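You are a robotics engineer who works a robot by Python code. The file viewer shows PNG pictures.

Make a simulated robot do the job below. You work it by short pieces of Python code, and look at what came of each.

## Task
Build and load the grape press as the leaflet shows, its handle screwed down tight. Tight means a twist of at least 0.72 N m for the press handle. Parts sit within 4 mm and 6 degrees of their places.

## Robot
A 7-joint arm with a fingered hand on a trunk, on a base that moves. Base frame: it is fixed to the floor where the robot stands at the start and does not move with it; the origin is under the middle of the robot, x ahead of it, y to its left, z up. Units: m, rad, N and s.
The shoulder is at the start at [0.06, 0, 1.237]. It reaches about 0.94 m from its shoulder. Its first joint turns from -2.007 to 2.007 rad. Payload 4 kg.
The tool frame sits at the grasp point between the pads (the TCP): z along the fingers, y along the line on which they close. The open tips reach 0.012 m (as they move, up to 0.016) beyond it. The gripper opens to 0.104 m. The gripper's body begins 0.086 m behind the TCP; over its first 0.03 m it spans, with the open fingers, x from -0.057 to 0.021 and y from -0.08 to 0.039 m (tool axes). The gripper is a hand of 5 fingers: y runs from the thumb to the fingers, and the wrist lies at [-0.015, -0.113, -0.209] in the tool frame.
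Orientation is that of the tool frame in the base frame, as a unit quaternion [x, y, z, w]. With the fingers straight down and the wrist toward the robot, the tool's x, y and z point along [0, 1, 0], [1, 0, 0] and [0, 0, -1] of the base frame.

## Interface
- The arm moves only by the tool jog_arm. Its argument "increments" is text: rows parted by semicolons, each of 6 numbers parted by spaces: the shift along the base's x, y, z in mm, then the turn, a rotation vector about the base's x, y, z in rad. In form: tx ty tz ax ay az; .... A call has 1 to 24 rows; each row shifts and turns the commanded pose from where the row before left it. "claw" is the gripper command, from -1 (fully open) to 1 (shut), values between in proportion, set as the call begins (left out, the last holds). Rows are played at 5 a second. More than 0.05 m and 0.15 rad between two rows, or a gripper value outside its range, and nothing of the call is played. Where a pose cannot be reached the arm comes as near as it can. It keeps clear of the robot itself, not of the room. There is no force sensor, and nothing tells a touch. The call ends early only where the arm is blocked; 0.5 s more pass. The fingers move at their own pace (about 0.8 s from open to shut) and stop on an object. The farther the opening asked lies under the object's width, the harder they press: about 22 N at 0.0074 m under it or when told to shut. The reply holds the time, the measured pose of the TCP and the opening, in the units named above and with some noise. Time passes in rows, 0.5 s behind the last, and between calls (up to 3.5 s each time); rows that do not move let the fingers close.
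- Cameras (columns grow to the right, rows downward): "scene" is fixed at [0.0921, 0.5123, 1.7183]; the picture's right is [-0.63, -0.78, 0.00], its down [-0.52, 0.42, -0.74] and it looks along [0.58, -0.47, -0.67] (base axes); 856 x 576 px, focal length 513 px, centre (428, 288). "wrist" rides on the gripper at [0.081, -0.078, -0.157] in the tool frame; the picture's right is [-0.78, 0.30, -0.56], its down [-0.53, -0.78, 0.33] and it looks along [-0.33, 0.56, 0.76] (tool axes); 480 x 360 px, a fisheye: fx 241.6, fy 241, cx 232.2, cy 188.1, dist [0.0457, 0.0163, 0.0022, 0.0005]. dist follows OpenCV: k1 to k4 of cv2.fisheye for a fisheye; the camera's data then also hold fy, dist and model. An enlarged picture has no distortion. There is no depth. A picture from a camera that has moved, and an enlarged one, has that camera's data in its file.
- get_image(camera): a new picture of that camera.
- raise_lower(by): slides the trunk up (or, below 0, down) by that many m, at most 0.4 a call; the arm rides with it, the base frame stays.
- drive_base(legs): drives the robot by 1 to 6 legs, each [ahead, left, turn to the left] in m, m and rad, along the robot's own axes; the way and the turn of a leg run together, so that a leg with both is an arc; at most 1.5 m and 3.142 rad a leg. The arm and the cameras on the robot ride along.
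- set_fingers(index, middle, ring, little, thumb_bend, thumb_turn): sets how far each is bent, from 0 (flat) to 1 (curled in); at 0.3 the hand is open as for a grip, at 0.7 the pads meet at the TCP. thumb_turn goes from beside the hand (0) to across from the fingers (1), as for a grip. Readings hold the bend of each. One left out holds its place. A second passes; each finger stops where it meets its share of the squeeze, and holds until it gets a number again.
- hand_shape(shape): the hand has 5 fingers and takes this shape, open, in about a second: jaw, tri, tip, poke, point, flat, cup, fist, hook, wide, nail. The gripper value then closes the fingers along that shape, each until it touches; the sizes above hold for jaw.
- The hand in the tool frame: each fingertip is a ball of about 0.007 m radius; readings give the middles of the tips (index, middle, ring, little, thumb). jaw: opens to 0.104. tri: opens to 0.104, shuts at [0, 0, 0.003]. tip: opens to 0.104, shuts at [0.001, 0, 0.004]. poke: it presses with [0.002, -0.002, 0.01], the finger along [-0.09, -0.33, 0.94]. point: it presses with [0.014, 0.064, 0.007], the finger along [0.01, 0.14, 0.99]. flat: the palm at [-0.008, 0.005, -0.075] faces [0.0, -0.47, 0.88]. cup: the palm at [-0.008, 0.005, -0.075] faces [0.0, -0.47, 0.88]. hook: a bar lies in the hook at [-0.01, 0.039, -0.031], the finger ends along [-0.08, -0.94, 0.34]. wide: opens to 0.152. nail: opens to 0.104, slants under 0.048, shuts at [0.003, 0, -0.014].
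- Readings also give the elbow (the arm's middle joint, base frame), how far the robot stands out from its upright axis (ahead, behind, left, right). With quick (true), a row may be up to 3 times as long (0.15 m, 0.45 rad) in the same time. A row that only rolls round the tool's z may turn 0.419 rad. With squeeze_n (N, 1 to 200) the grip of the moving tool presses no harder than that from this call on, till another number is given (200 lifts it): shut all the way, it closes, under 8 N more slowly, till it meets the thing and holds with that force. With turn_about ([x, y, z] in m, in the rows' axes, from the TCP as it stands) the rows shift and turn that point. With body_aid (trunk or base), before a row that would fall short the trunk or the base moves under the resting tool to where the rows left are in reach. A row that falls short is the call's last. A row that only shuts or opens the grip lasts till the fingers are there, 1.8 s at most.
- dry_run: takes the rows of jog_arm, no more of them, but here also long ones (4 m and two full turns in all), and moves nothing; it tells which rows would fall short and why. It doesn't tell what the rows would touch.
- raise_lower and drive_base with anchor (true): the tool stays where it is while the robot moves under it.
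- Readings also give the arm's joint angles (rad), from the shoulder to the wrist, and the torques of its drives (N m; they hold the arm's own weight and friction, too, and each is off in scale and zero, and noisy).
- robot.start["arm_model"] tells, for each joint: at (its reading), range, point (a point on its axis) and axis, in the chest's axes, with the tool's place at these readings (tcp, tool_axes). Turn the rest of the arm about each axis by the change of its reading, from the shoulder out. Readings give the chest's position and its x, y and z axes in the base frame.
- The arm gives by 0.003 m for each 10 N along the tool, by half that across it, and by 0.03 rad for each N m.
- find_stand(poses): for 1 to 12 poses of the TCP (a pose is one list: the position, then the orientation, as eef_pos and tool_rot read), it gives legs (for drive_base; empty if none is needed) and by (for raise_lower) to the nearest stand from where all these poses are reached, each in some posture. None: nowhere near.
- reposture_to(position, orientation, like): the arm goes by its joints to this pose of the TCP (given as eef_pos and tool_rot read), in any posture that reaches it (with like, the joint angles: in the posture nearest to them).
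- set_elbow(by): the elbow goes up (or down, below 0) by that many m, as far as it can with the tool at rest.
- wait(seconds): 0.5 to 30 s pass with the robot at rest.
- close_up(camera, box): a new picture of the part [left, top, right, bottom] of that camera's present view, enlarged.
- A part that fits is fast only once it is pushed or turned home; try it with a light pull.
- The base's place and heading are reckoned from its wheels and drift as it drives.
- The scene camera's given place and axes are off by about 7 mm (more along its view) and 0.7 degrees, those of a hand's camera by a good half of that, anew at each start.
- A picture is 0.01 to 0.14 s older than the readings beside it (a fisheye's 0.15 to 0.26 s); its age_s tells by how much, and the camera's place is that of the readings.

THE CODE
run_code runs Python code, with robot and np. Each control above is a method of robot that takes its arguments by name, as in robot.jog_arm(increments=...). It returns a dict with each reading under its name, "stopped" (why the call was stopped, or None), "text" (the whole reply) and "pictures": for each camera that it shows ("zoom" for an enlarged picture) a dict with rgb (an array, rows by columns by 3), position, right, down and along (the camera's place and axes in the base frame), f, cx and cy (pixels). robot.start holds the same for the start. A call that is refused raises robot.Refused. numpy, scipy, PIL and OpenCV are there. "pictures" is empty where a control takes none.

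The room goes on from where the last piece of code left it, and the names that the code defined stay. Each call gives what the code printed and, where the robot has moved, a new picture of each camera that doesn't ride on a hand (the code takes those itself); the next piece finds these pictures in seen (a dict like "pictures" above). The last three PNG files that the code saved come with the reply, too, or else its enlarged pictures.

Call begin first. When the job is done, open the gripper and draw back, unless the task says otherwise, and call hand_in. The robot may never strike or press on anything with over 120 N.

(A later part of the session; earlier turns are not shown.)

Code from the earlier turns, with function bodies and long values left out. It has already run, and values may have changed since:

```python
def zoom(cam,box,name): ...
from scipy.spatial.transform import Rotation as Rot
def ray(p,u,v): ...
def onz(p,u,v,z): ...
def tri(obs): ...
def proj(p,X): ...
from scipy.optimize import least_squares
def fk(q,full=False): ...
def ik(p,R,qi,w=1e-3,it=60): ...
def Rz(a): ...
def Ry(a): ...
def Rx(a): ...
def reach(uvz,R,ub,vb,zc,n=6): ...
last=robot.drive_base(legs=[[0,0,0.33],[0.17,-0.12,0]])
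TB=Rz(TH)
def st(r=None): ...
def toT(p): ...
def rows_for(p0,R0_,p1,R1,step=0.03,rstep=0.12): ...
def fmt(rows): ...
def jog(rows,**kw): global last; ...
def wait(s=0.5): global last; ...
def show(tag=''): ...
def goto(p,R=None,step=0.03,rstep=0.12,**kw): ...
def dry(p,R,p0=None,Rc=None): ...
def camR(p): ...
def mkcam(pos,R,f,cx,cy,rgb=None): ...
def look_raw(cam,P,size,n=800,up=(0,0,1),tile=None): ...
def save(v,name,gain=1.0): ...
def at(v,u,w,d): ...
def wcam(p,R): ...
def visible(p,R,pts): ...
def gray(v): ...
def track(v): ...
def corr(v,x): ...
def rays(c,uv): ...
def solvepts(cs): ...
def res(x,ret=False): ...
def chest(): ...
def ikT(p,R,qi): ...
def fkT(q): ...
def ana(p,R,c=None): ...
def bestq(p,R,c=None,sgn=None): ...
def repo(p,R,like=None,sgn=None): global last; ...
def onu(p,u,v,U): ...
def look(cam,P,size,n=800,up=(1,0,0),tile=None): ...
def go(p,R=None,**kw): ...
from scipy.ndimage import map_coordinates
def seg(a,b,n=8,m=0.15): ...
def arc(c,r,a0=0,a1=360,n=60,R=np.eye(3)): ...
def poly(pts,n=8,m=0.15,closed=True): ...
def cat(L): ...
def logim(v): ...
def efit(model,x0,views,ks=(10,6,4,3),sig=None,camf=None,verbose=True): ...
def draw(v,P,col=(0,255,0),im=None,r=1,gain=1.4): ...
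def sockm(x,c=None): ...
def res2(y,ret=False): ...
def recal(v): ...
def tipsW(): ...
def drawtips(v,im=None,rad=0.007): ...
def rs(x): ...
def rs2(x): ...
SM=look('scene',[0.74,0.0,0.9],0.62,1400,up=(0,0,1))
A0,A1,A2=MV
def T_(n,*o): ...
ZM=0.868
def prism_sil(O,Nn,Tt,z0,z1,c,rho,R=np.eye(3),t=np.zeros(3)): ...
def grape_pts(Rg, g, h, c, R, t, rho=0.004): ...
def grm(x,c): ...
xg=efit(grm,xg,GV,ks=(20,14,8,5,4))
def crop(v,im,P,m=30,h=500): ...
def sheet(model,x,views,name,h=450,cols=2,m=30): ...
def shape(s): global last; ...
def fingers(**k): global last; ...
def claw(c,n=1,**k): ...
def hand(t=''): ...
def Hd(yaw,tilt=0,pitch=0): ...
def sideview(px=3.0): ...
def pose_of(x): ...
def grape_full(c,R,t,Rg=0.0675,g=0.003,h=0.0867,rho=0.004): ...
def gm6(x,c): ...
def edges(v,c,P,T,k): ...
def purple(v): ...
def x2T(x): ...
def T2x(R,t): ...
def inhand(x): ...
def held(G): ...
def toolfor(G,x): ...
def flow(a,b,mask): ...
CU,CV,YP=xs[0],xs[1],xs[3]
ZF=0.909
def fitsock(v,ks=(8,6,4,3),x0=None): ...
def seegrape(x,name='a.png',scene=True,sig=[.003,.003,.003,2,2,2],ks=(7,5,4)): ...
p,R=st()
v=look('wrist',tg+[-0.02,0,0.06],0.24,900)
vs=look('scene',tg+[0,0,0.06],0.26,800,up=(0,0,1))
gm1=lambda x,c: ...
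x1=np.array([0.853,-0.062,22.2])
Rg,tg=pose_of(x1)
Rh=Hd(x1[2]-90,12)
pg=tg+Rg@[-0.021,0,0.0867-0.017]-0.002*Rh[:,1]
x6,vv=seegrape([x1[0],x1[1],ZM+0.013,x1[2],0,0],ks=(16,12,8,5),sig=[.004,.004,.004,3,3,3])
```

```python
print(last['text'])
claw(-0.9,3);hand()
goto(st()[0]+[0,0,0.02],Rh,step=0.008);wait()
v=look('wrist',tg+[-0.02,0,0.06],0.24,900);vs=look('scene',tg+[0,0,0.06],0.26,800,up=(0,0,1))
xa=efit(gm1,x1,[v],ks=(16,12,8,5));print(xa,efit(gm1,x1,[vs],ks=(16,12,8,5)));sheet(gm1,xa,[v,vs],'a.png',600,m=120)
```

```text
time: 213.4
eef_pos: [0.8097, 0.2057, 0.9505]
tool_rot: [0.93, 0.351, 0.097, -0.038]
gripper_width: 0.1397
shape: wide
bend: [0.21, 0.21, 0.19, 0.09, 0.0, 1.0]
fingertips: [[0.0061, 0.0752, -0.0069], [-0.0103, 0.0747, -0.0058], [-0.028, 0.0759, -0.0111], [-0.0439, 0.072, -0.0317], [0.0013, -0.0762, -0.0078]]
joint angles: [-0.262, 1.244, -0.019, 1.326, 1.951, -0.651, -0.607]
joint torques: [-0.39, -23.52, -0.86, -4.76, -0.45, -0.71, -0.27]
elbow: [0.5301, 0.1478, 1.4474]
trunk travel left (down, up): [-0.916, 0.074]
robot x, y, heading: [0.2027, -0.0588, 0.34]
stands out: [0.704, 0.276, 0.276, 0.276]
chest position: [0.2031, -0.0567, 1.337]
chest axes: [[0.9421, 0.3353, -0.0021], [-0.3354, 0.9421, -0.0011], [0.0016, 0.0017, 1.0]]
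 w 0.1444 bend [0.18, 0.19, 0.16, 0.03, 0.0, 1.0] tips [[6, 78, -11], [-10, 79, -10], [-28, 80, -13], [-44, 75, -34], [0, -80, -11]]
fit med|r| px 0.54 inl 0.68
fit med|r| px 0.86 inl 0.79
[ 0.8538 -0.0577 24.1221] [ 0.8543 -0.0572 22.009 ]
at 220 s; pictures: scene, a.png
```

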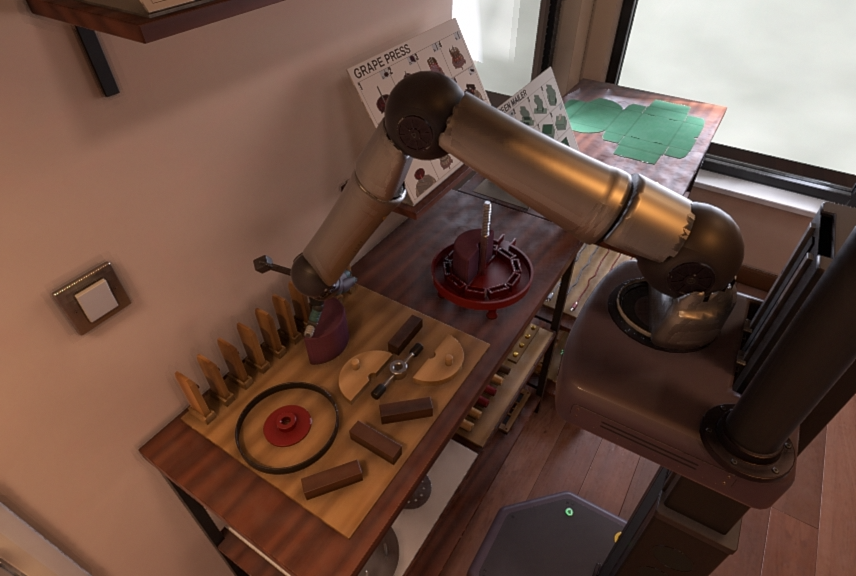

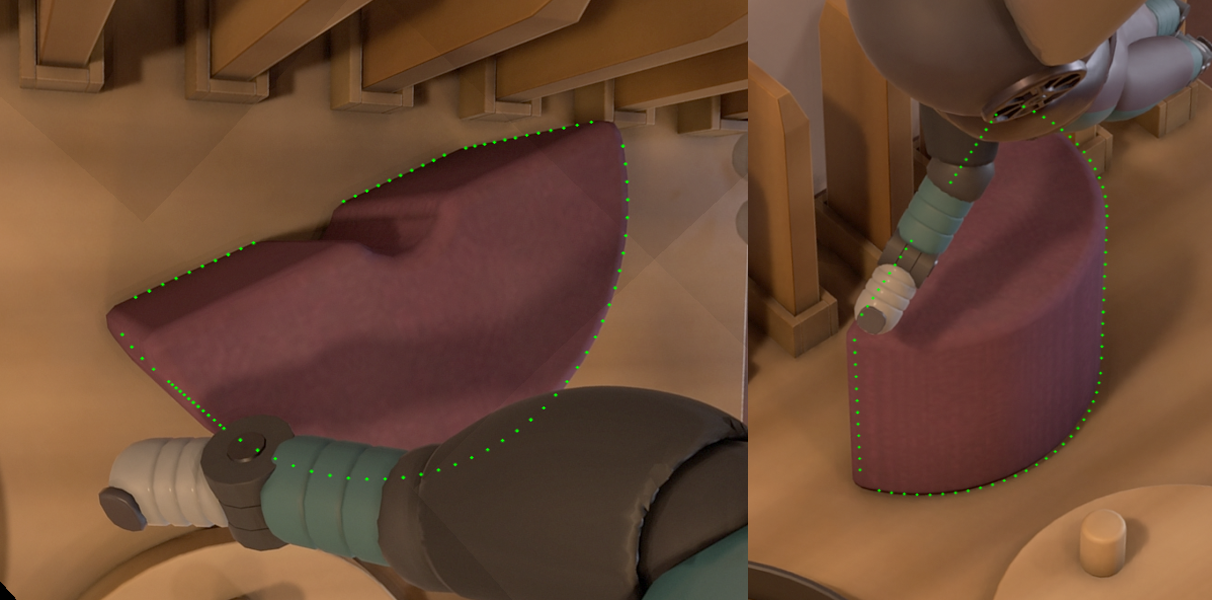

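```python
def fine(p,R=None,tol=0.0006,n=3,step=0.008,**kw):
    R=st()[1] if R is None else R
    for i in range(n):
        p0,Rc=st();jog(rows_for(p0,Rc,p,R,step,0.08),**kw)
        p1,R1=st();e=p1-p;er=np.degrees(Rot.from_matrix(R1@R.T).magnitude())
        if np.linalg.norm(e)<tol and er<0.4:break
    return e
x1=np.array([0.854,-0.0575,23.2]);Rg,tg=pose_of(x1);Rh=Hd(x1[2]-90,12)
pg=tg+Rg@[-0.022,0,0.0867-0.018]-0.003*Rh[:,1]
print(fine(pg+[0,0,0.022],Rh));print(fine(pg,Rh,step=0.005));hand()
claw(-0.48,4);hand();show()
goto(st()[0]+[0,0,0.018],Rh,step=0.004);wait(3);show();hand()
x6,vv=seegrape([x1[0],x1[1],ZM+0.013,x1[2],0,0],ks=(16,12,8,5),sig=[.004,.004,.004,3,3,3]);print(x6,inhand(x6)[1])
```

```text
[-0.002   0.0001  0.0021]
[ 0.0002 -0.0016 -0.0004]
 w 0.1444 bend [0.18, 0.19, 0.16, 0.03, 0.0, 1.0] tips [[6, 78, -11], [-10, 79, -10], [-28, 80, -13], [-44, 75, -34], [0, -80, -12]]
 w 0.1264 bend [0.21, 0.26, 0.26, 0.23, 0.0, 1.0] tips [[6, 74, -7], [-11, 67, -2], [-28, 66, -4], [-43, 63, -23], [0, -68, -5]]
 p [ 0.8326 -0.0653  0.9365] w 0.1264 q [-0.284  1.279 -0.045  1.311  1.939 -0.63  -0.572]
 p [ 0.8326 -0.0642  0.9537] w 0.1229 q [-0.264  1.232 -0.019  1.339  1.951 -0.639 -0.621]
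 w 0.1229 bend [0.23, 0.28, 0.26, 0.23, 0.0, 0.98] tips [[6, 72, -5], [-11, 64, 0], [-28, 66, -4], [-43, 63, -23], [-1, -70, -4]]
fit med|r| px 0.68 inl 0.71
[ 0.8561 -0.0486  0.8859 24.3355  3.5289 -1.0047] [ 0.0134 -0.0047  0.072 ]
at 230 s; pictures: scene, a.png
```

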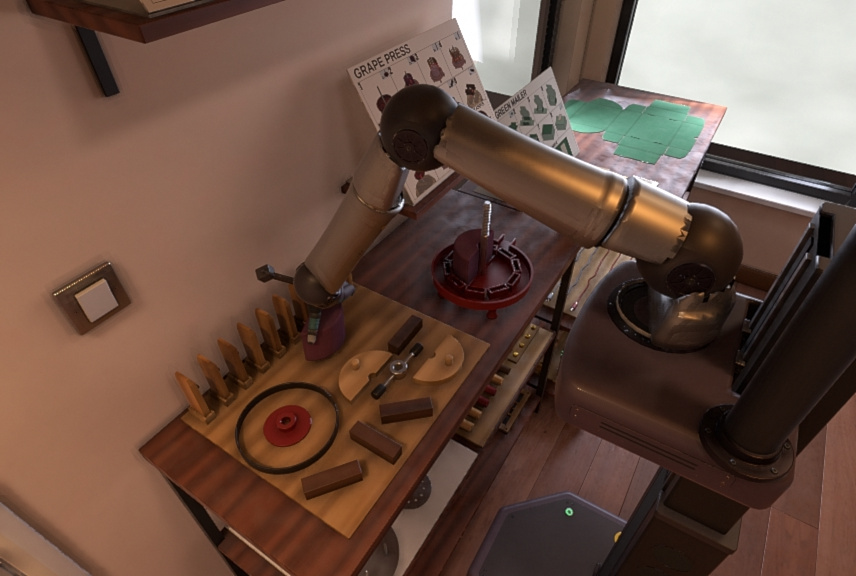

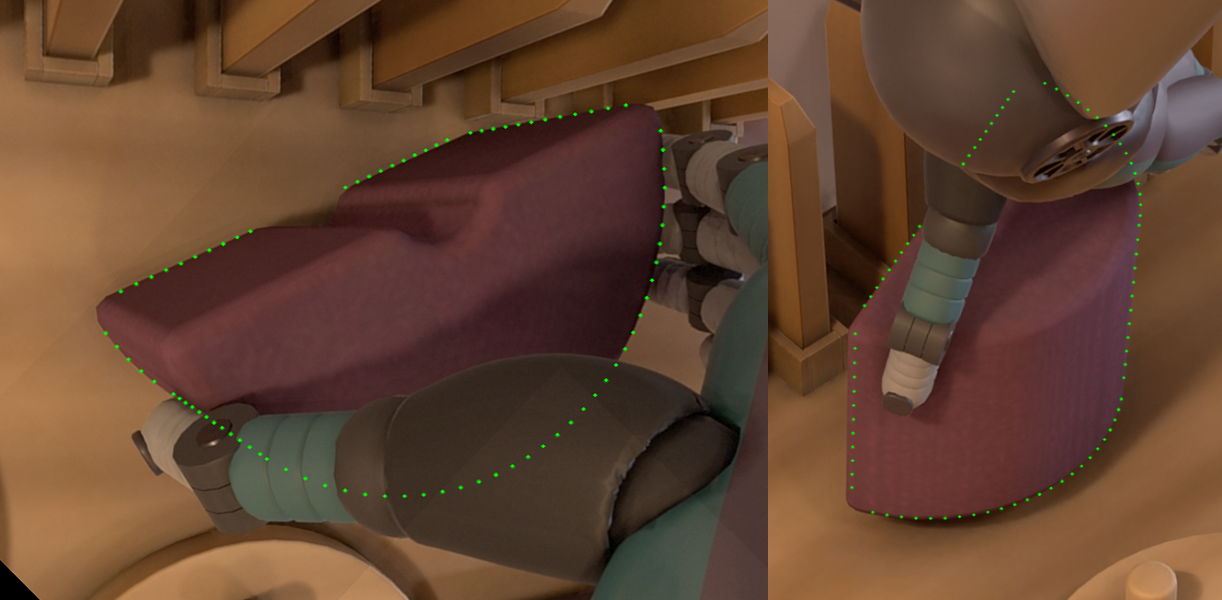

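```python
G=inhand(x6);p,R=st()
go(p+[-0.006,0,0.04],R,step=0.008);hand()
go([0.76,-0.10,1.06],R,step=0.012)
pt,Rt=toolfor(G,[CU-0.022,CV,ZF+0.075,YP,0,0]);print(pt)
go([pt[0],-0.24,pt[2]],Rt,step=0.012,rstep=0.06);show();hand();wait()
x6,vv=seegrape(held(G),ks=(12,8,5),scene=False);print(x6,inhand(x6)[1])
G=inhand(x6)
pt,Rt=toolfor(G,[CU-0.022,CV,ZF+0.075,YP,0,0]);go(pt,Rt,step=0.012)
pt,Rt=toolfor(G,[CU-0.005,CV,ZF+0.05,YP,0,0]);go(pt,Rt,step=0.005);wait();show();hand()
x6,vv=seegrape(held(G),'b.png');print(x6,inhand(x6)[1])
```

```text
w 0.1233 bend [0.23, 0.28, 0.26, 0.23, 0.0, 0.98] tips [[6, 72, -5], [-11, 64, 0], [-28, 66, -4], [-43, 63, -23], [0, -68, -4]]
[ 0.586  -0.4085  1.053 ]
 p [ 0.5852 -0.2385  1.0513] w 0.123 q [-0.244  0.764 -0.265  2.196  1.77  -0.532 -0.106]
 w 0.123 bend [0.24, 0.28, 0.26, 0.23, 0.0, 0.97] tips [[6, 70, -4], [-11, 63, 0], [-28, 66, -4], [-43, 63, -23], [1, -70, -4]]
fit med|r| px 0.34 inl 0.81
[ 0.6121 -0.2383  0.9851 -0.7059 -0.431   0.1373] [ 0.0159 -0.0039  0.0696]
 p [ 0.5991 -0.4076  1.0234] w 0.1226 q [ 0.117  0.937 -0.428  2.002  1.196 -0.288  0.112]
 w 0.1226 bend [0.24, 0.28, 0.26, 0.23, 0.0, 0.98] tips [[6, 70, -4], [-10, 64, 0], [-28, 66, -4], [-43, 63, -23], [0, -70, -4]]
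fit med|r| px 0.85 inl 0.64
[ 0.6258 -0.4075  0.9557 -1.7059 -0.2077 -0.6274] [ 0.0154 -0.0035  0.071 ]
at 246 s; pictures: scene, a.png, b.png
```

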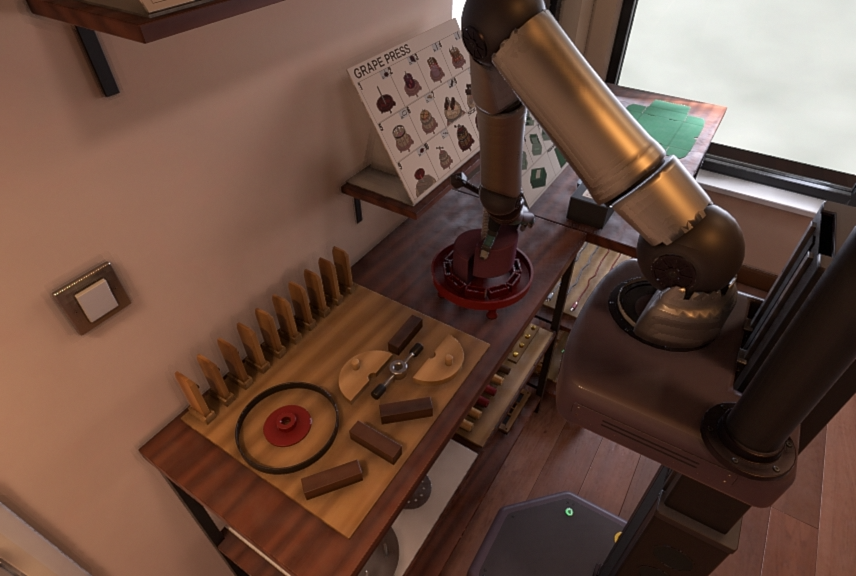

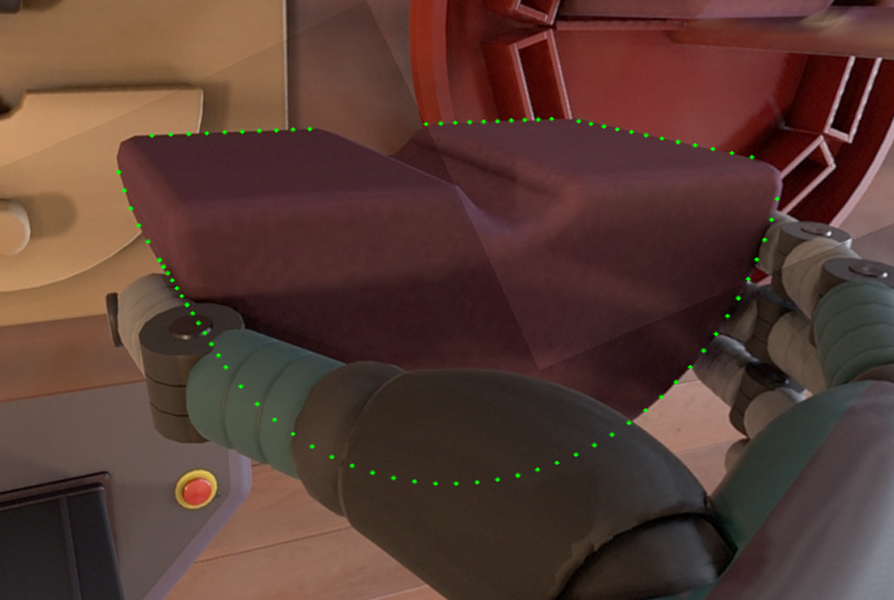

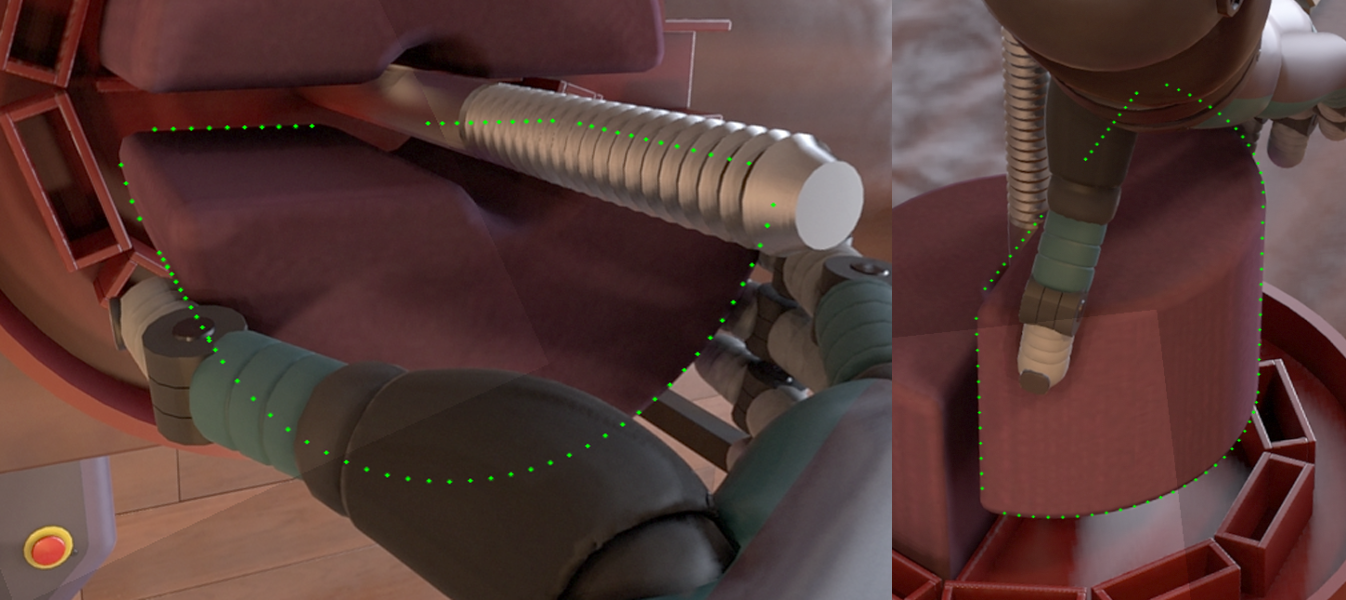

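```python
def rel(d,rv=(0,0,0),step=0.005,rstep=0.05,**kw):
    d=TB@np.array(d,float);rv=TB@np.radians(rv)
    n=max(1,int(np.ceil(max(np.linalg.norm(d)/step,np.linalg.norm(rv)/rstep)-1e-9)))
    return jog([np.r_[d*1000/n,rv/n]]*n,**kw)
def tq():return np.array(last['joint torques'])
G=inhand(x6)
rel([0.0058,0,0],[0,0,0.9],step=0.002);print(held(G),tq())
for dz in(-0.02,-0.012,-0.008,-0.004,-0.003):
    rel([0,0,dz],step=0.003);print(held(G),tq())
wait();x6,vv=seegrape(held(G));print(x6);hand()
```

```text
[ 0.6313 -0.4068  0.9582 -0.7504 -0.0306 -0.5425] [ -0.81 -18.91  -4.14  -3.55   0.07  -1.69  -0.25]
[ 0.6326 -0.4082  0.9364 -0.7593 -0.1433 -0.5235] [ -0.19 -20.72  -3.7   -3.08  -0.05  -1.73  -0.15]
[ 0.6321 -0.408   0.9247 -0.7593 -0.1433 -0.5235] [ -0.25 -19.95  -3.51  -2.88  -0.06  -1.77  -0.11]
[ 0.6301 -0.4082  0.9215 -0.8617 -0.0611 -0.7714] [ -0.53 -15.52  -1.13  -3.65  -0.34  -0.76  -0.23]
[ 0.6286 -0.4081  0.9203 -1.0769  0.0279 -1.0232] [ -1.28 -13.71   0.52  -4.12  -0.4   -0.16  -0.36]
[ 0.6277 -0.4071  0.9181 -1.0761  0.0086 -1.1358] [ -0.52 -13.11   0.46  -4.51  -0.6   -0.23  -0.36]
fit med|r| px 0.65 inl 0.66
[ 0.6298 -0.4087  0.9186 -1.6668 -1.3379 -2.974 ]
 w 0.124 bend [0.22, 0.28, 0.26, 0.23, 0.0, 0.99] tips [[4, 72, -5], [-12, 64, -1], [-28, 66, -4], [-43, 63, -23], [-2, -67, -4]]
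at 253 s; pictures: scene, a.png
```

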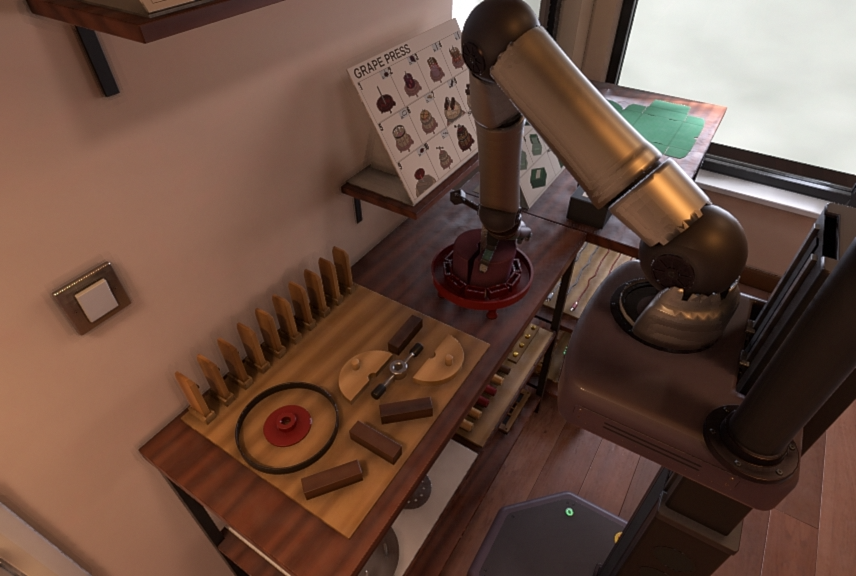

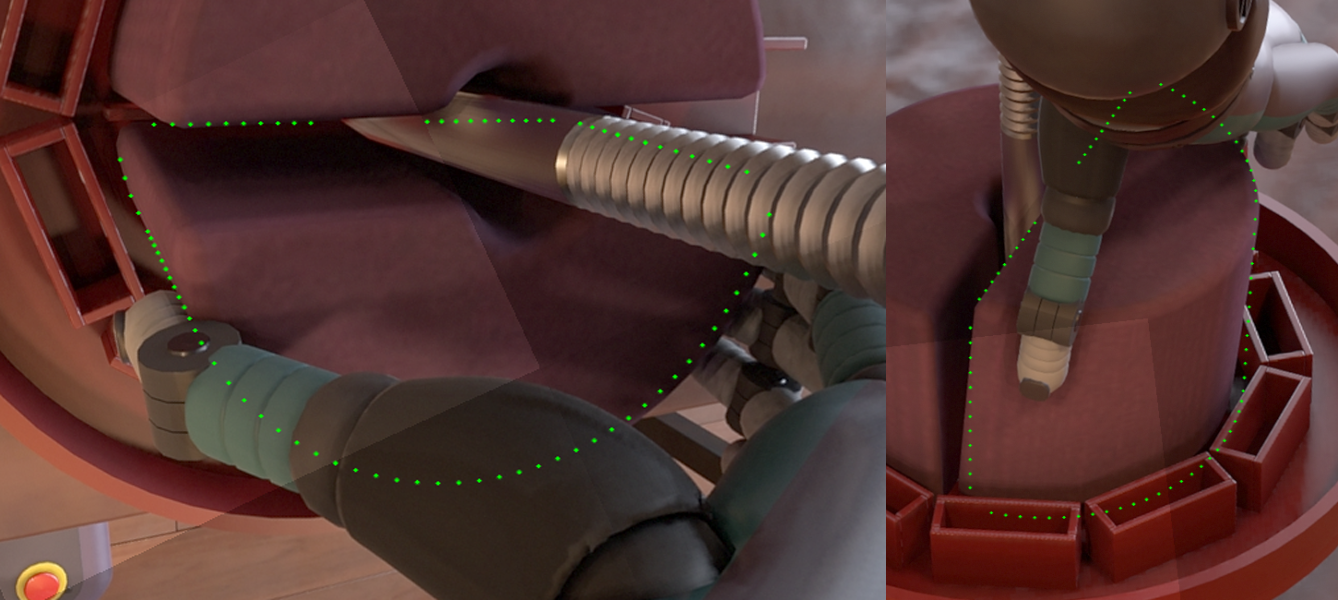

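```python
rel([0,0,0.016],step=0.003);rel([-0.003,0,0],step=0.002);wait();print(held(G),tq())
x6,vv=seegrape(held(G),ks=(12,8,5,4));print(x6);hand()
save(np.hstack([(255*(q['rgb']/255.)**(1/1.8)).astype('u1') for q in vv]),'b.png')
```

```text
[ 0.6291 -0.4084  0.9249 -0.8632 -0.023  -0.5461] [ -0.57 -20.36  -4.16  -3.18   0.05  -1.73  -0.17]
fit med|r| px 1.0 inl 0.56
[ 0.6315 -0.4087  0.9237  0.0337 -0.3558 -2.728 ]
 w 0.124 bend [0.23, 0.28, 0.26, 0.23, 0.03, 0.99] tips [[6, 72, -5], [-11, 64, -1], [-28, 66, -4], [-43, 63, -23], [0, -67, -3]]
at 256 s; pictures: scene, a.png, b.png
```

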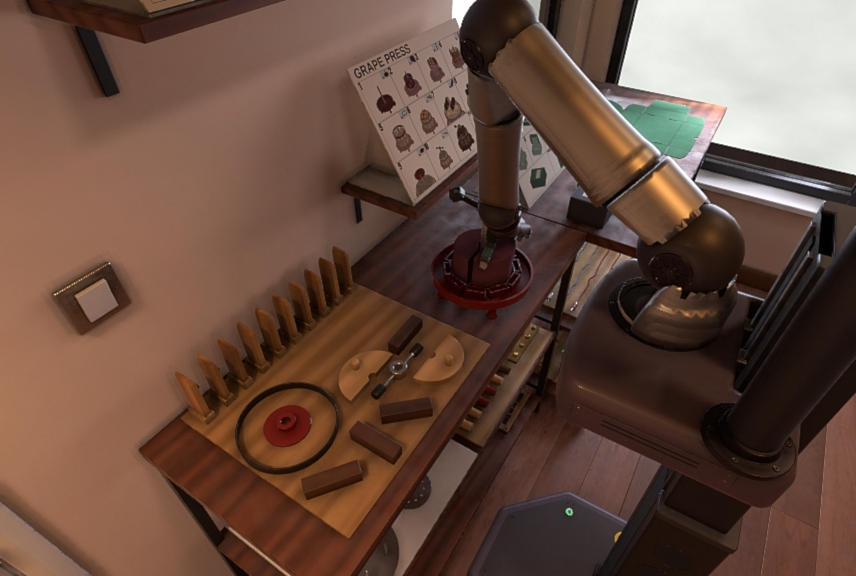

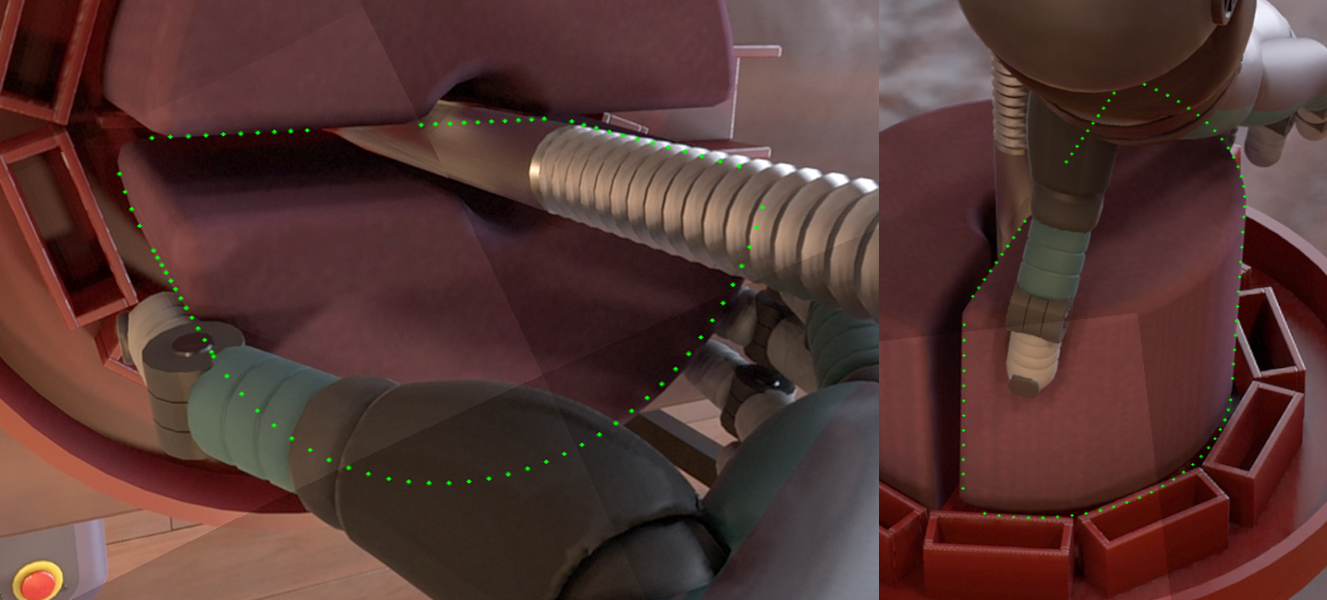

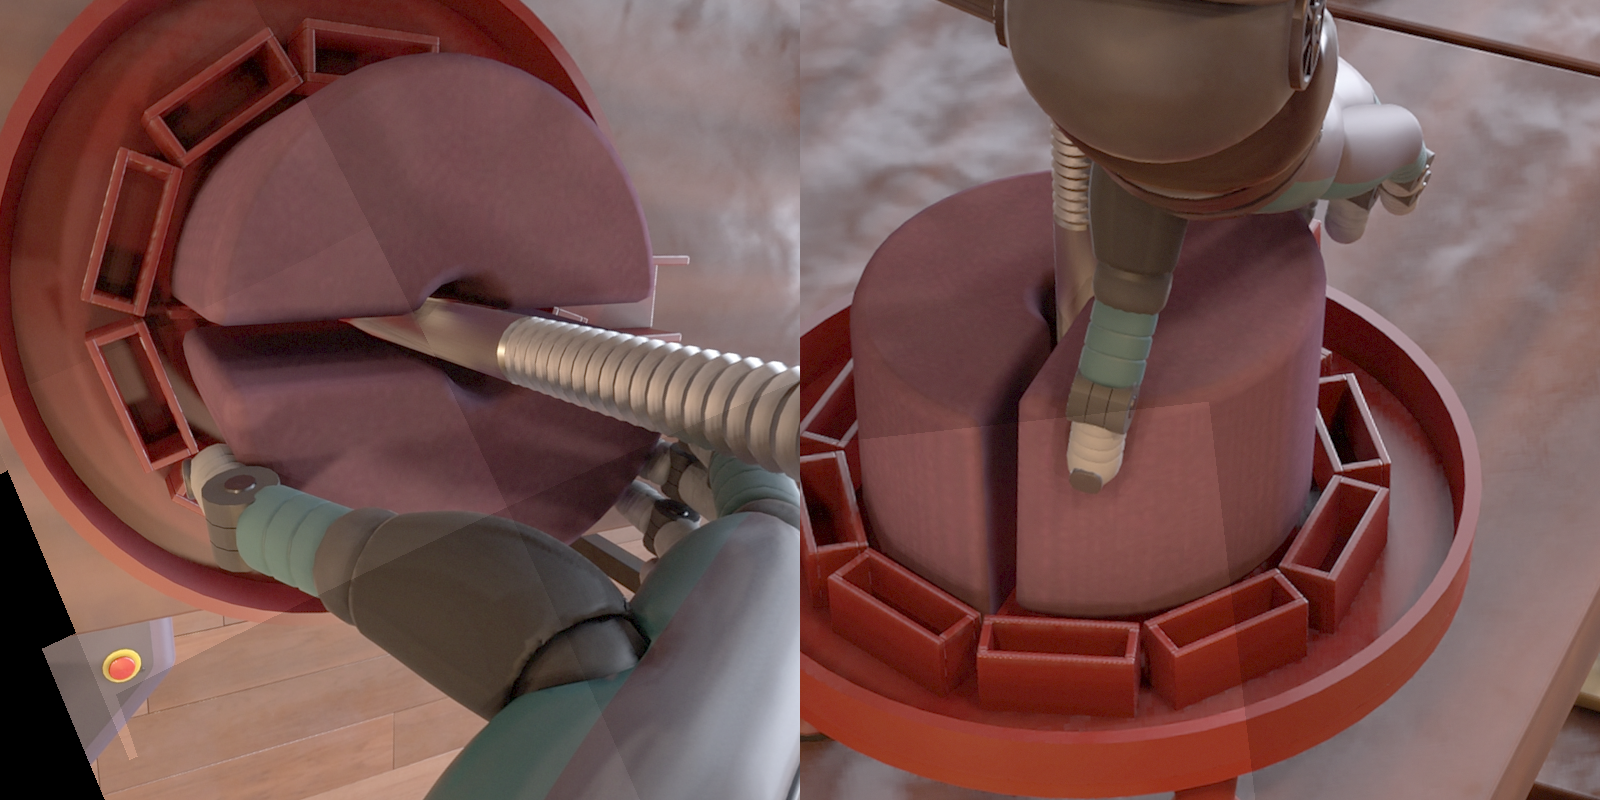

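```python
G=inhand(x6);p,R=st()
arm=p-np.array(x6[:3]);rv=np.array([0,1.5,0]);d=Rot.from_rotvec(np.radians(rv)).apply(arm)-arm
rel(d+[-0.0005,0.0005,0],rv);t0=tq();print(held(G),t0)
for dz in(-0.004,-0.004,-0.003,-0.003,-0.002):
    rel([0,0,dz],step=0.002);print(held(G),tq())
    if tq()[1]-t0[1]>2.2:break
wait();x6,vv=seegrape(held(G));print(x6);hand()
```

```text
[ 0.6318 -0.4059  0.925  -0.0053 -0.4073 -1.6673] [ -0.61 -20.06  -4.38  -2.76   0.08  -1.66  -0.22]
[ 0.6313 -0.4079  0.9216 -0.0045 -0.4264 -1.7799] [ -0.29 -19.96  -3.25  -2.66  -0.08  -1.48  -0.1 ]
[ 0.6305 -0.4074  0.9203  0.1209 -0.1858 -1.7025] [ -0.75 -17.81  -1.41  -3.31  -0.29  -0.77  -0.14]
fit med|r| px 0.83 inl 0.53
[ 0.6315 -0.406   0.922  -0.9832  1.474  -2.8087]
 w 0.1247 bend [0.22, 0.28, 0.26, 0.23, 0.03, 0.99] tips [[5, 72, -6], [-11, 64, 0], [-28, 66, -4], [-43, 63, -23], [-2, -67, -3]]
at 259 s; pictures: scene, a.png
```

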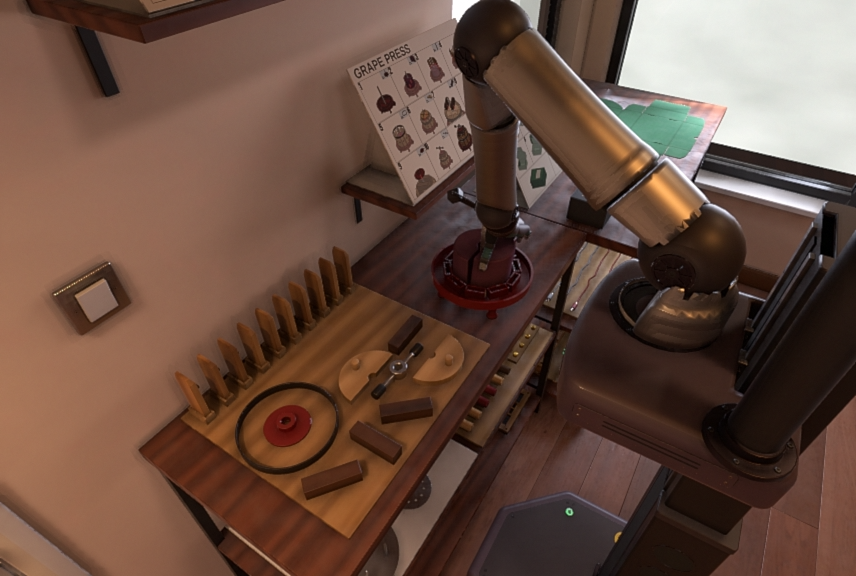

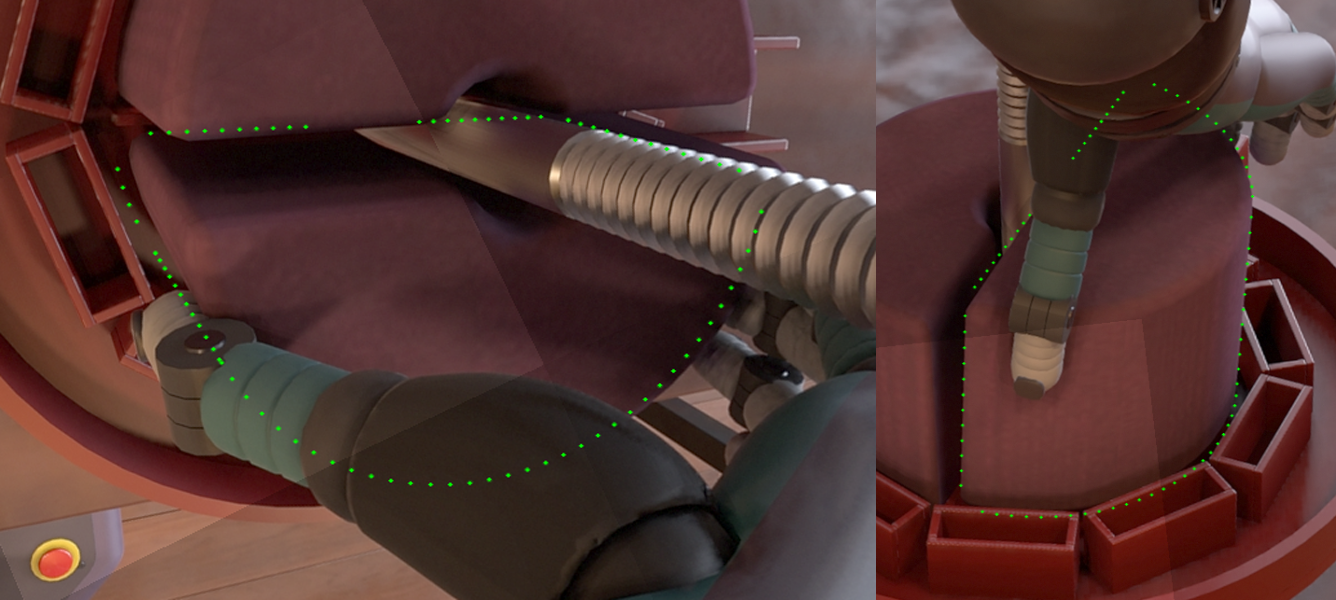

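```python
def jac():
    q=np.array(last['joint angles']);c,Rc=chest();p,R,pts,axs=fk(q,True)
    pts=c+pts@Rc.T;axs=axs@Rc.T;p=c+Rc@p
    return np.vstack([np.cross(axs,p-pts).T,axs.T])
def wrench(dt):
    W=1/np.array([.4,.5,.4,.3,.1,.1,.1])
    return np.linalg.lstsq(jac().T*W[:,None],-np.array(dt)*W,rcond=None)[0]
print(st()[0],wrench(tq()-np.array([-0.25,-19.95,-3.51,-2.88,-0.06,-1.77,-0.11])))
print(wrench(np.array([-0.52,-13.11,0.46,-4.51,-0.6,-0.23,-0.36])-np.array([-0.25,-19.95,-3.51,-2.88,-0.06,-1.77,-0.11])))
v=look('wrist',[CU,CV,0.96],0.20,1000);vs=look('scene',[CU-0.01,CV,0.97],0.20,1000,up=(0,0,1))
save(v,'a.png',2.2);save(vs,'b.png',1.8)
```

```text
[ 0.6027 -0.408   0.9897] [-4.7318  0.5169  9.3588  0.1319 -0.7076  0.4497]
[-7.6572  5.1497 24.2791  0.3265 -0.0078 -0.2054]
at 259 s; pictures: a.png, b.png
```

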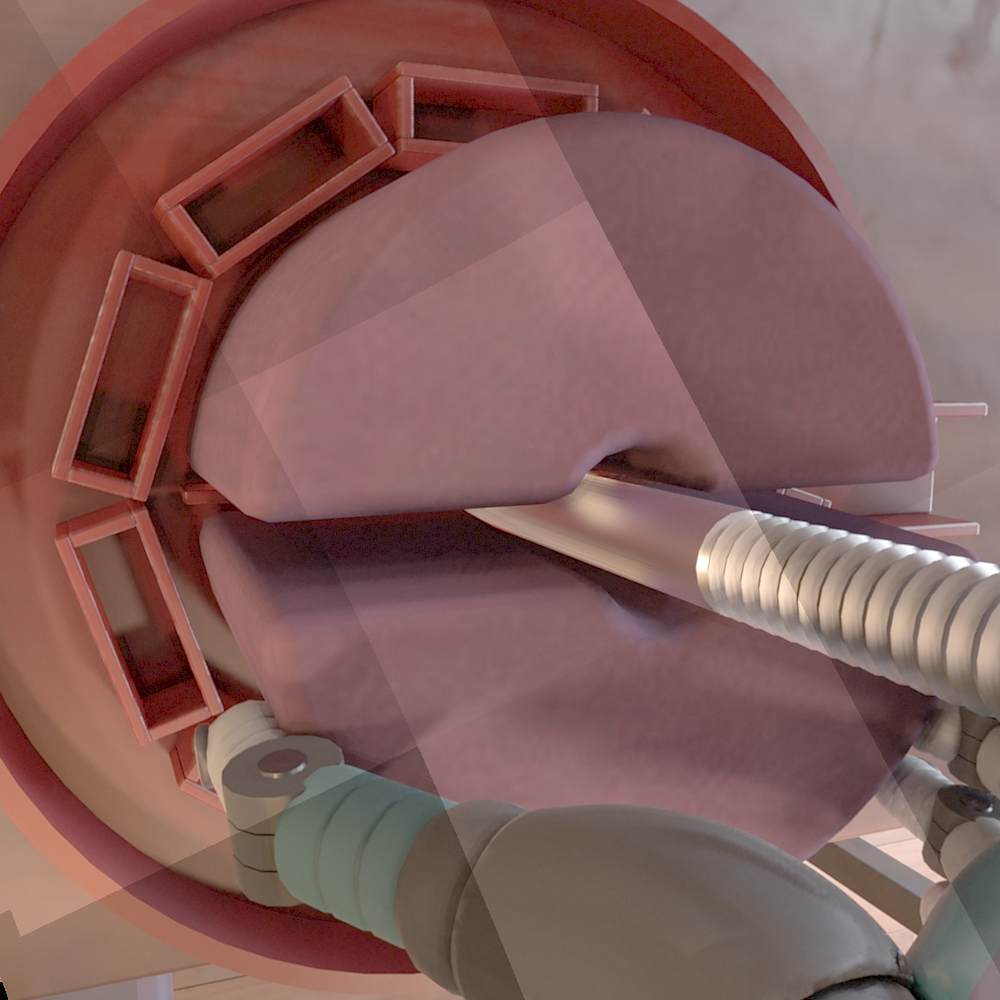

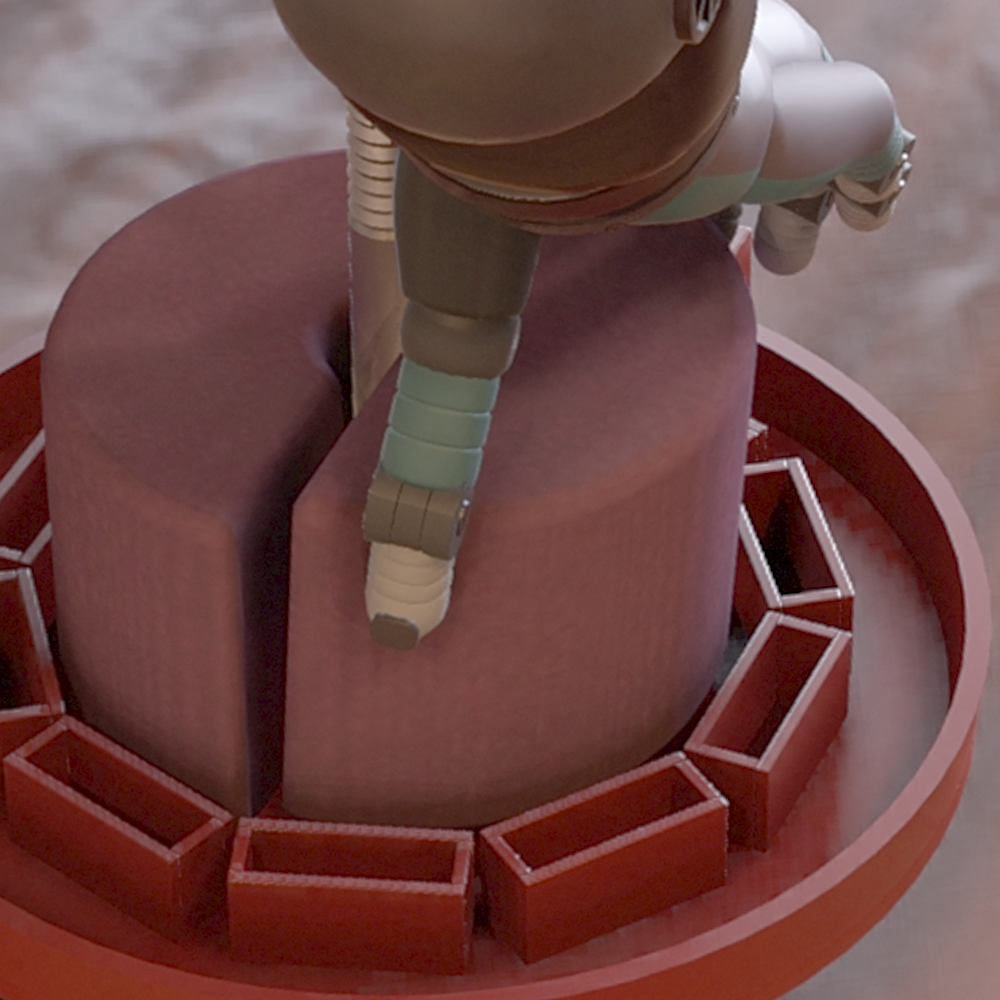

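```python
from scipy.spatial import ConvexHull
def hull_dist(uv,pts):
    h=ConvexHull(uv);return (np.array(pts,float)@h.equations[:,:2].T+h.equations[:,2]).max(1)
def grape_cloud(Rg=0.068,g=0.003,h=0.0867,rho=0.004):
    a0=np.degrees(np.arcsin((g+rho)/(Rg-rho)));a=np.radians(np.linspace(90+a0,270-a0,50))
    Cc=np.vstack([np.c_[(Rg-rho)*np.cos(a),(Rg-rho)*np.sin(a),0*a+z] for z in(rho,h-rho)])
    i=np.arange(120)+.5;ph=np.arccos(1-2*i/120);th=np.pi*(1+5**.5)*i;S=np.c_[np.cos(th)*np.sin(ph),np.sin(th)*np.sin(ph),np.cos(ph)]
    Pp=(Cc[:,None]+rho*S[None]).reshape(-1,3);return Pp[ConvexHull(Pp).vertices]
GC=grape_cloud()
def pfit(cloud,x0,obs,sig):
    x0=np.array(x0,float)
    def f(x):
        R,t=x2T(x);return np.concatenate([hull_dist(proj(v,cloud@R.T+t),p) for v,p in obs]+[(x-x0)/np.array(sig)])
    s=least_squares(f,x0,x_scale=[.001]*3+[1]*3,loss='soft_l1',f_scale=2,diff_step=None);print('res',np.round(s.fun[:-6],1));return s.x
print(fitsock(v)[:4],fitsock(vs)[:4])
xa=pfit(GC,held(G),[(v,[(201,540),(215,592),(245,660),(262,695),(215,517),(230,514),(780,496),(850,515),(900,527),(950,541),(930,712),(880,785),(830,838)]),
 (vs,[(291,520),(287,650),(283,780),(310,480),(350,425),(395,365),(756,340),(745,470),(729,640),(735,255),(750,295),(290,810),(660,748),(700,712)])],[.01]*3+[10]*3);print(xa)
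xb=pfit(GC,[CU,CV,0.91,180,0,0],[(v,[(192,455),(205,385),(250,275),(300,222),(450,152),(620,112),(760,148),(860,240),(930,380),(936,450),(880,484),(740,490),(400,513),(290,522),(230,498)]),
 (vs,[(43,380),(50,520),(58,630),(80,265),(150,205),(250,163),(340,150)])],[.01]*3+[10]*3);print(xb)
```

```text
fit med|r| px 0.75 inl 0.54
fit med|r| px 0.6 inl 0.71
[ 0.6323 -0.4085  0.9315 -0.3472] [ 0.633  -0.4078  0.9315 -0.7313]
res [-0.   1.   0.1 -1.7 -2.9 -1.2 -0.7 -0.1  1.9  2.   1.8  0.5  0.9  3.5  6.9 10.2 -1.1 -4.3 -8.8  4.7  2.8 -0.1 -4.1 -1.   3.6 -3.4  1.7]
[ 0.633  -0.4104  0.9225  0.9935 -1.4283 -2.6955]
res [  0.2  -8.3   1.8   5.1   1.3   1.7   3.5   0.5   7.5   5.1   4.9   1.1   0.4   1.8  -0.3   3.3   2.1  -1.3  -3.7  -6.5  -7.7 -10.7]
[  0.6373  -0.4099   0.9093 180.9478  -0.6519  -1.7511]
at 259 s; pictures: none, as the robot has not moved
```

```python
G=inhand(xa)
rel([0,0,0.007],step=0.003);rel([-0.0022,0.002,0],[0,0,-2.0],step=0.001);t0=tq();print(held(G),t0)
for dz in(-0.004,-0.004,-0.003,-0.003,-0.002,-0.002):
    rel([0,0,dz],step=0.002);print(held(G),tq())
    if tq()[1]-t0[1]>2.2:break
wait();hand()
v=look('wrist',[CU,CV,0.96],0.20,800);vs=look('scene',[CU-0.01,CV,0.97],0.20,800,up=(0,0,1))
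save(np.hstack([v['rgb'],vs['rgb']]),'a.png',2.0)
```

```text
[ 0.6321 -0.4089  0.9242 -0.9874 -1.43   -2.323 ] [ -0.61 -19.7   -4.62  -2.71   0.01  -1.61  -0.21]
[ 0.6316 -0.4098  0.9226 -0.9874 -1.43   -2.323 ] [ -1.45 -18.27  -2.79  -3.01  -0.02  -0.95  -0.24]
[ 0.6305 -0.4085  0.9227 -0.9821 -1.3383 -2.4564] [ -0.62 -16.95  -1.36  -3.7   -0.3   -0.61  -0.19]
 w 0.1177 bend [0.21, 0.28, 0.3, 0.29, 0.11, 0.98] tips [[4, 72, -4], [-11, 64, 0], [-28, 60, 0], [-43, 58, -21], [-2, -66, -3]]
at 264 s; pictures: scene, a.png
```

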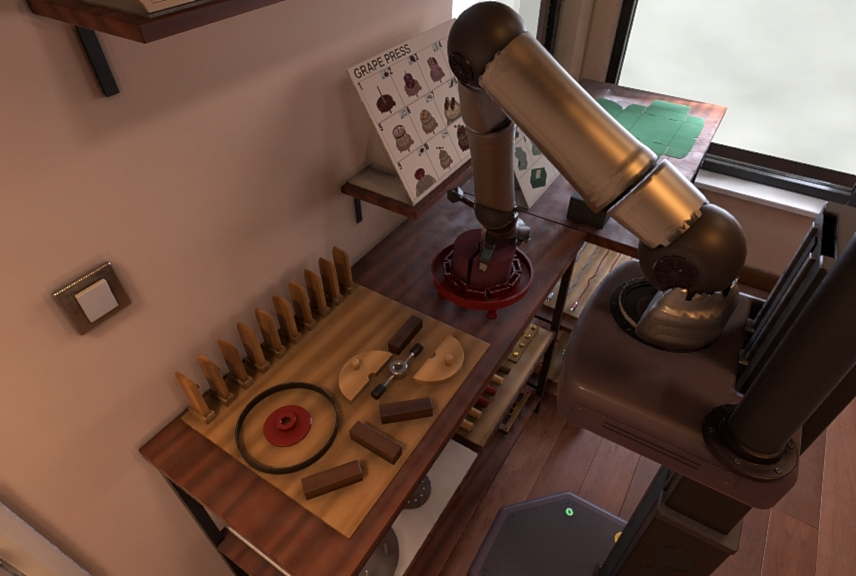

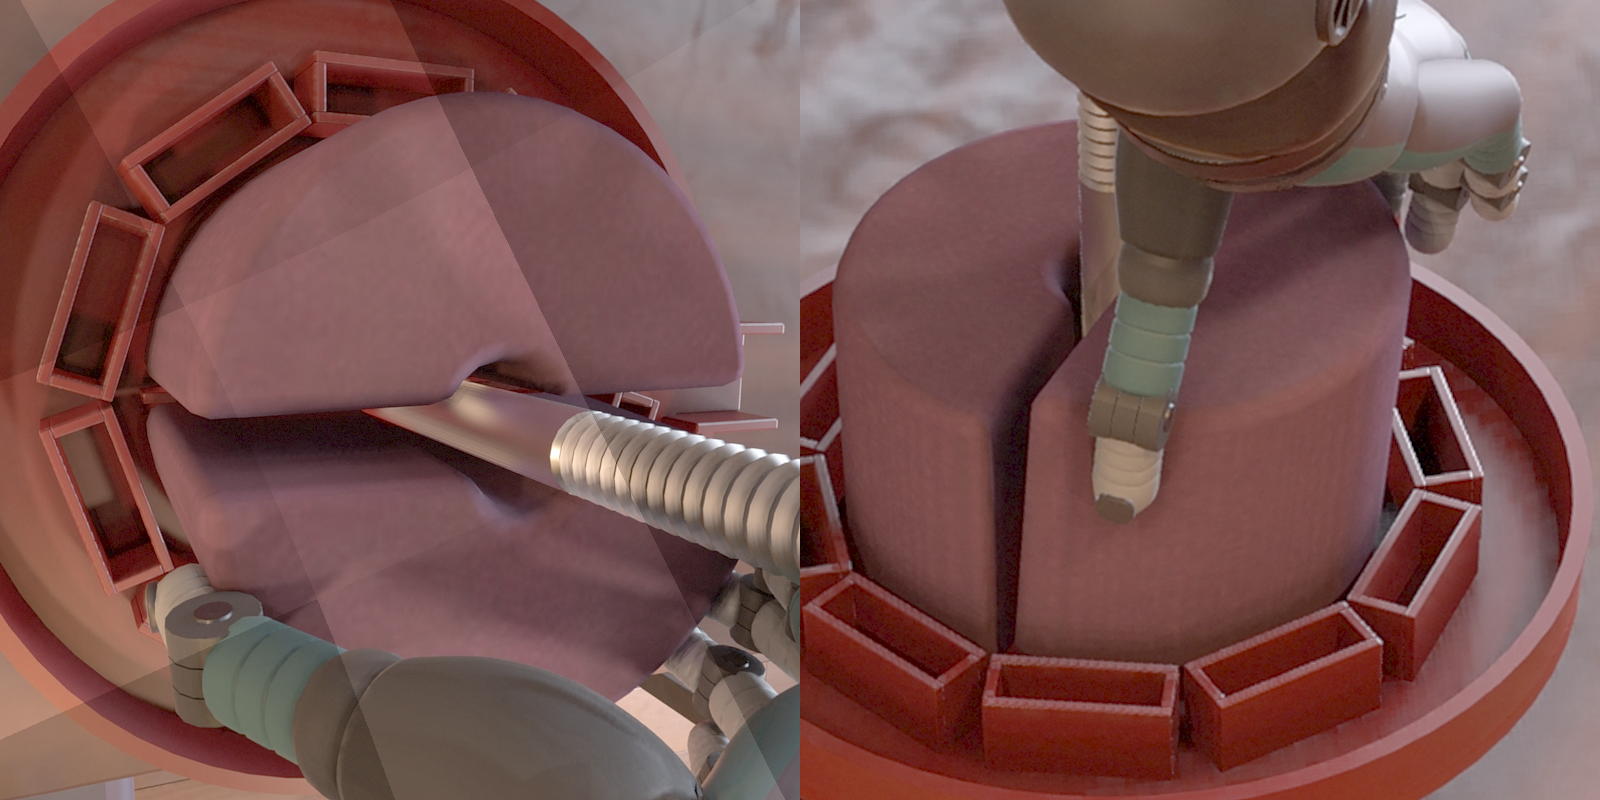

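```python
rel([0,0,0.012],step=0.003);rel([-0.004,0,0.035],step=0.004);wait();hand();print(tq())
def hull_pts(uv,spacing=8):
    h=ConvexHull(uv);Pp=uv[h.vertices];Pp=np.vstack([Pp,Pp[:1]]);s=np.r_[0,np.cumsum(np.linalg.norm(np.diff(Pp,axis=0),axis=1))]
    t=np.arange(0,s[-1],spacing);f=lambda t:np.c_[np.interp(t%s[-1],s,Pp[:,0]),np.interp(t%s[-1],s,Pp[:,1])]
    Q=f(t);d=f(t+2)-f(t-2);d/=np.linalg.norm(d,axis=1)[:,None];return Q,np.c_[d[:,1],-d[:,0]]
def edge2d(v,uv,nr,k):
    t=np.c_[-nr[:,1],nr[:,0]];s=np.arange(-k-1,k+1.01,0.5);lg=logim(v);pr=0
    for o in(-2,0,2):
        Q=uv[:,None,:]+nr[:,None,:]*s[None,:,None]+o*t[:,None,:]
        pr=pr+np.stack([map_coordinates(lg[...,ch],[Q[...,1],Q[...,0]],order=1,mode='nearest') for ch in range(3)],-1)/3
    g=np.linalg.norm(pr[:,2:]-pr[:,:-2],axis=2);s=s[1:-1]
    sc=g*np.exp(-0.5*(s/(0.9*k))**2);i=sc.argmax(1)
    return uv+nr*s[i][:,None],g[np.arange(len(uv)),i]
def maskpts(v,cloud,k,m):
    uv,nr=hull_pts(proj(v,cloud));tg,g=edge2d(v,uv,nr,k);h,w_=m.shape
    f=lambda q:m[np.clip(q[:,1].round().astype(int),0,h-1),np.clip(q[:,0].round().astype(int),0,w_-1)]
    return tg[(g>0.02)&f(tg-6*nr)&~f(tg+6*nr)]
items=[(A0,0),(A0,1),(A1,0),(A1,1),(A2,0),(SM,0),(SM,1)];vi={id(q):i for i,q in enumerate([A0,A1,A2,SM])}
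y=np.r_[xg[:6],0.068,0.003,0.0867,0.004,np.zeros(12)]
def cl(y,q,j,C_):return C_@Rz(y[2+3*j]).T+[y[3*j],y[3*j+1],ZM]+y[10+3*vi[id(q)]:13+3*vi[id(q)]]
for k in(8,5):
    C_=grape_cloud(*y[6:10]);E=[maskpts(q,cl(y,q,j,C_),k,purple(q)) for q,j in items]
    def f(y):
        C_=grape_cloud(*y[6:10]);return np.concatenate([hull_dist(proj(q,cl(y,q,j,C_)),e) for (q,j),e in zip(items,E)]+[y[10:]/0.0003])
    s_=least_squares(f,y,x_scale=[.001,.001,1]*2+[.001]*16,loss='cauchy',f_scale=1.5,max_nfev=25);y=s_.x;print(y,np.median(np.abs(s_.fun)))
v=look('wrist',[CU-0.02,CV,1.0],0.22,800);vs=look('scene',[CU-0.02,CV,1.0],0.22,800,up=(0,0,1))
save(np.hstack([v['rgb'],vs['rgb']]),'a.png',2.0)
```

```text
w 0.1171 bend [0.22, 0.28, 0.3, 0.29, 0.12, 0.98] tips [[6, 72, -4], [-11, 64, 0], [-28, 60, 0], [-43, 58, -21], [-2, -66, -2]]
[ -0.38 -19.14  -4.61  -3.44  -0.07  -1.61  -0.14]
[ 0.8551 -0.0624 21.5512  0.8034 -0.1622 86.5348  0.0693  0.0028  0.0854  0.0056 -0.0001  0.0001  0.0001 -0.0015  0.0011  0.0011  0.     -0.0026
  0.0001  0.0007 -0.0003  0.    ] 0.2915585370416944
[ 0.8551 -0.0623 21.5681  0.8034 -0.1621 86.5564  0.0693  0.0029  0.0856  0.0058 -0.0001  0.0001  0.0001 -0.0015  0.0011  0.001  -0.     -0.0027
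  0.0002  0.0008 -0.0002 -0.    ] 0.30694451688337665
at 268 s; pictures: scene, a.png
```

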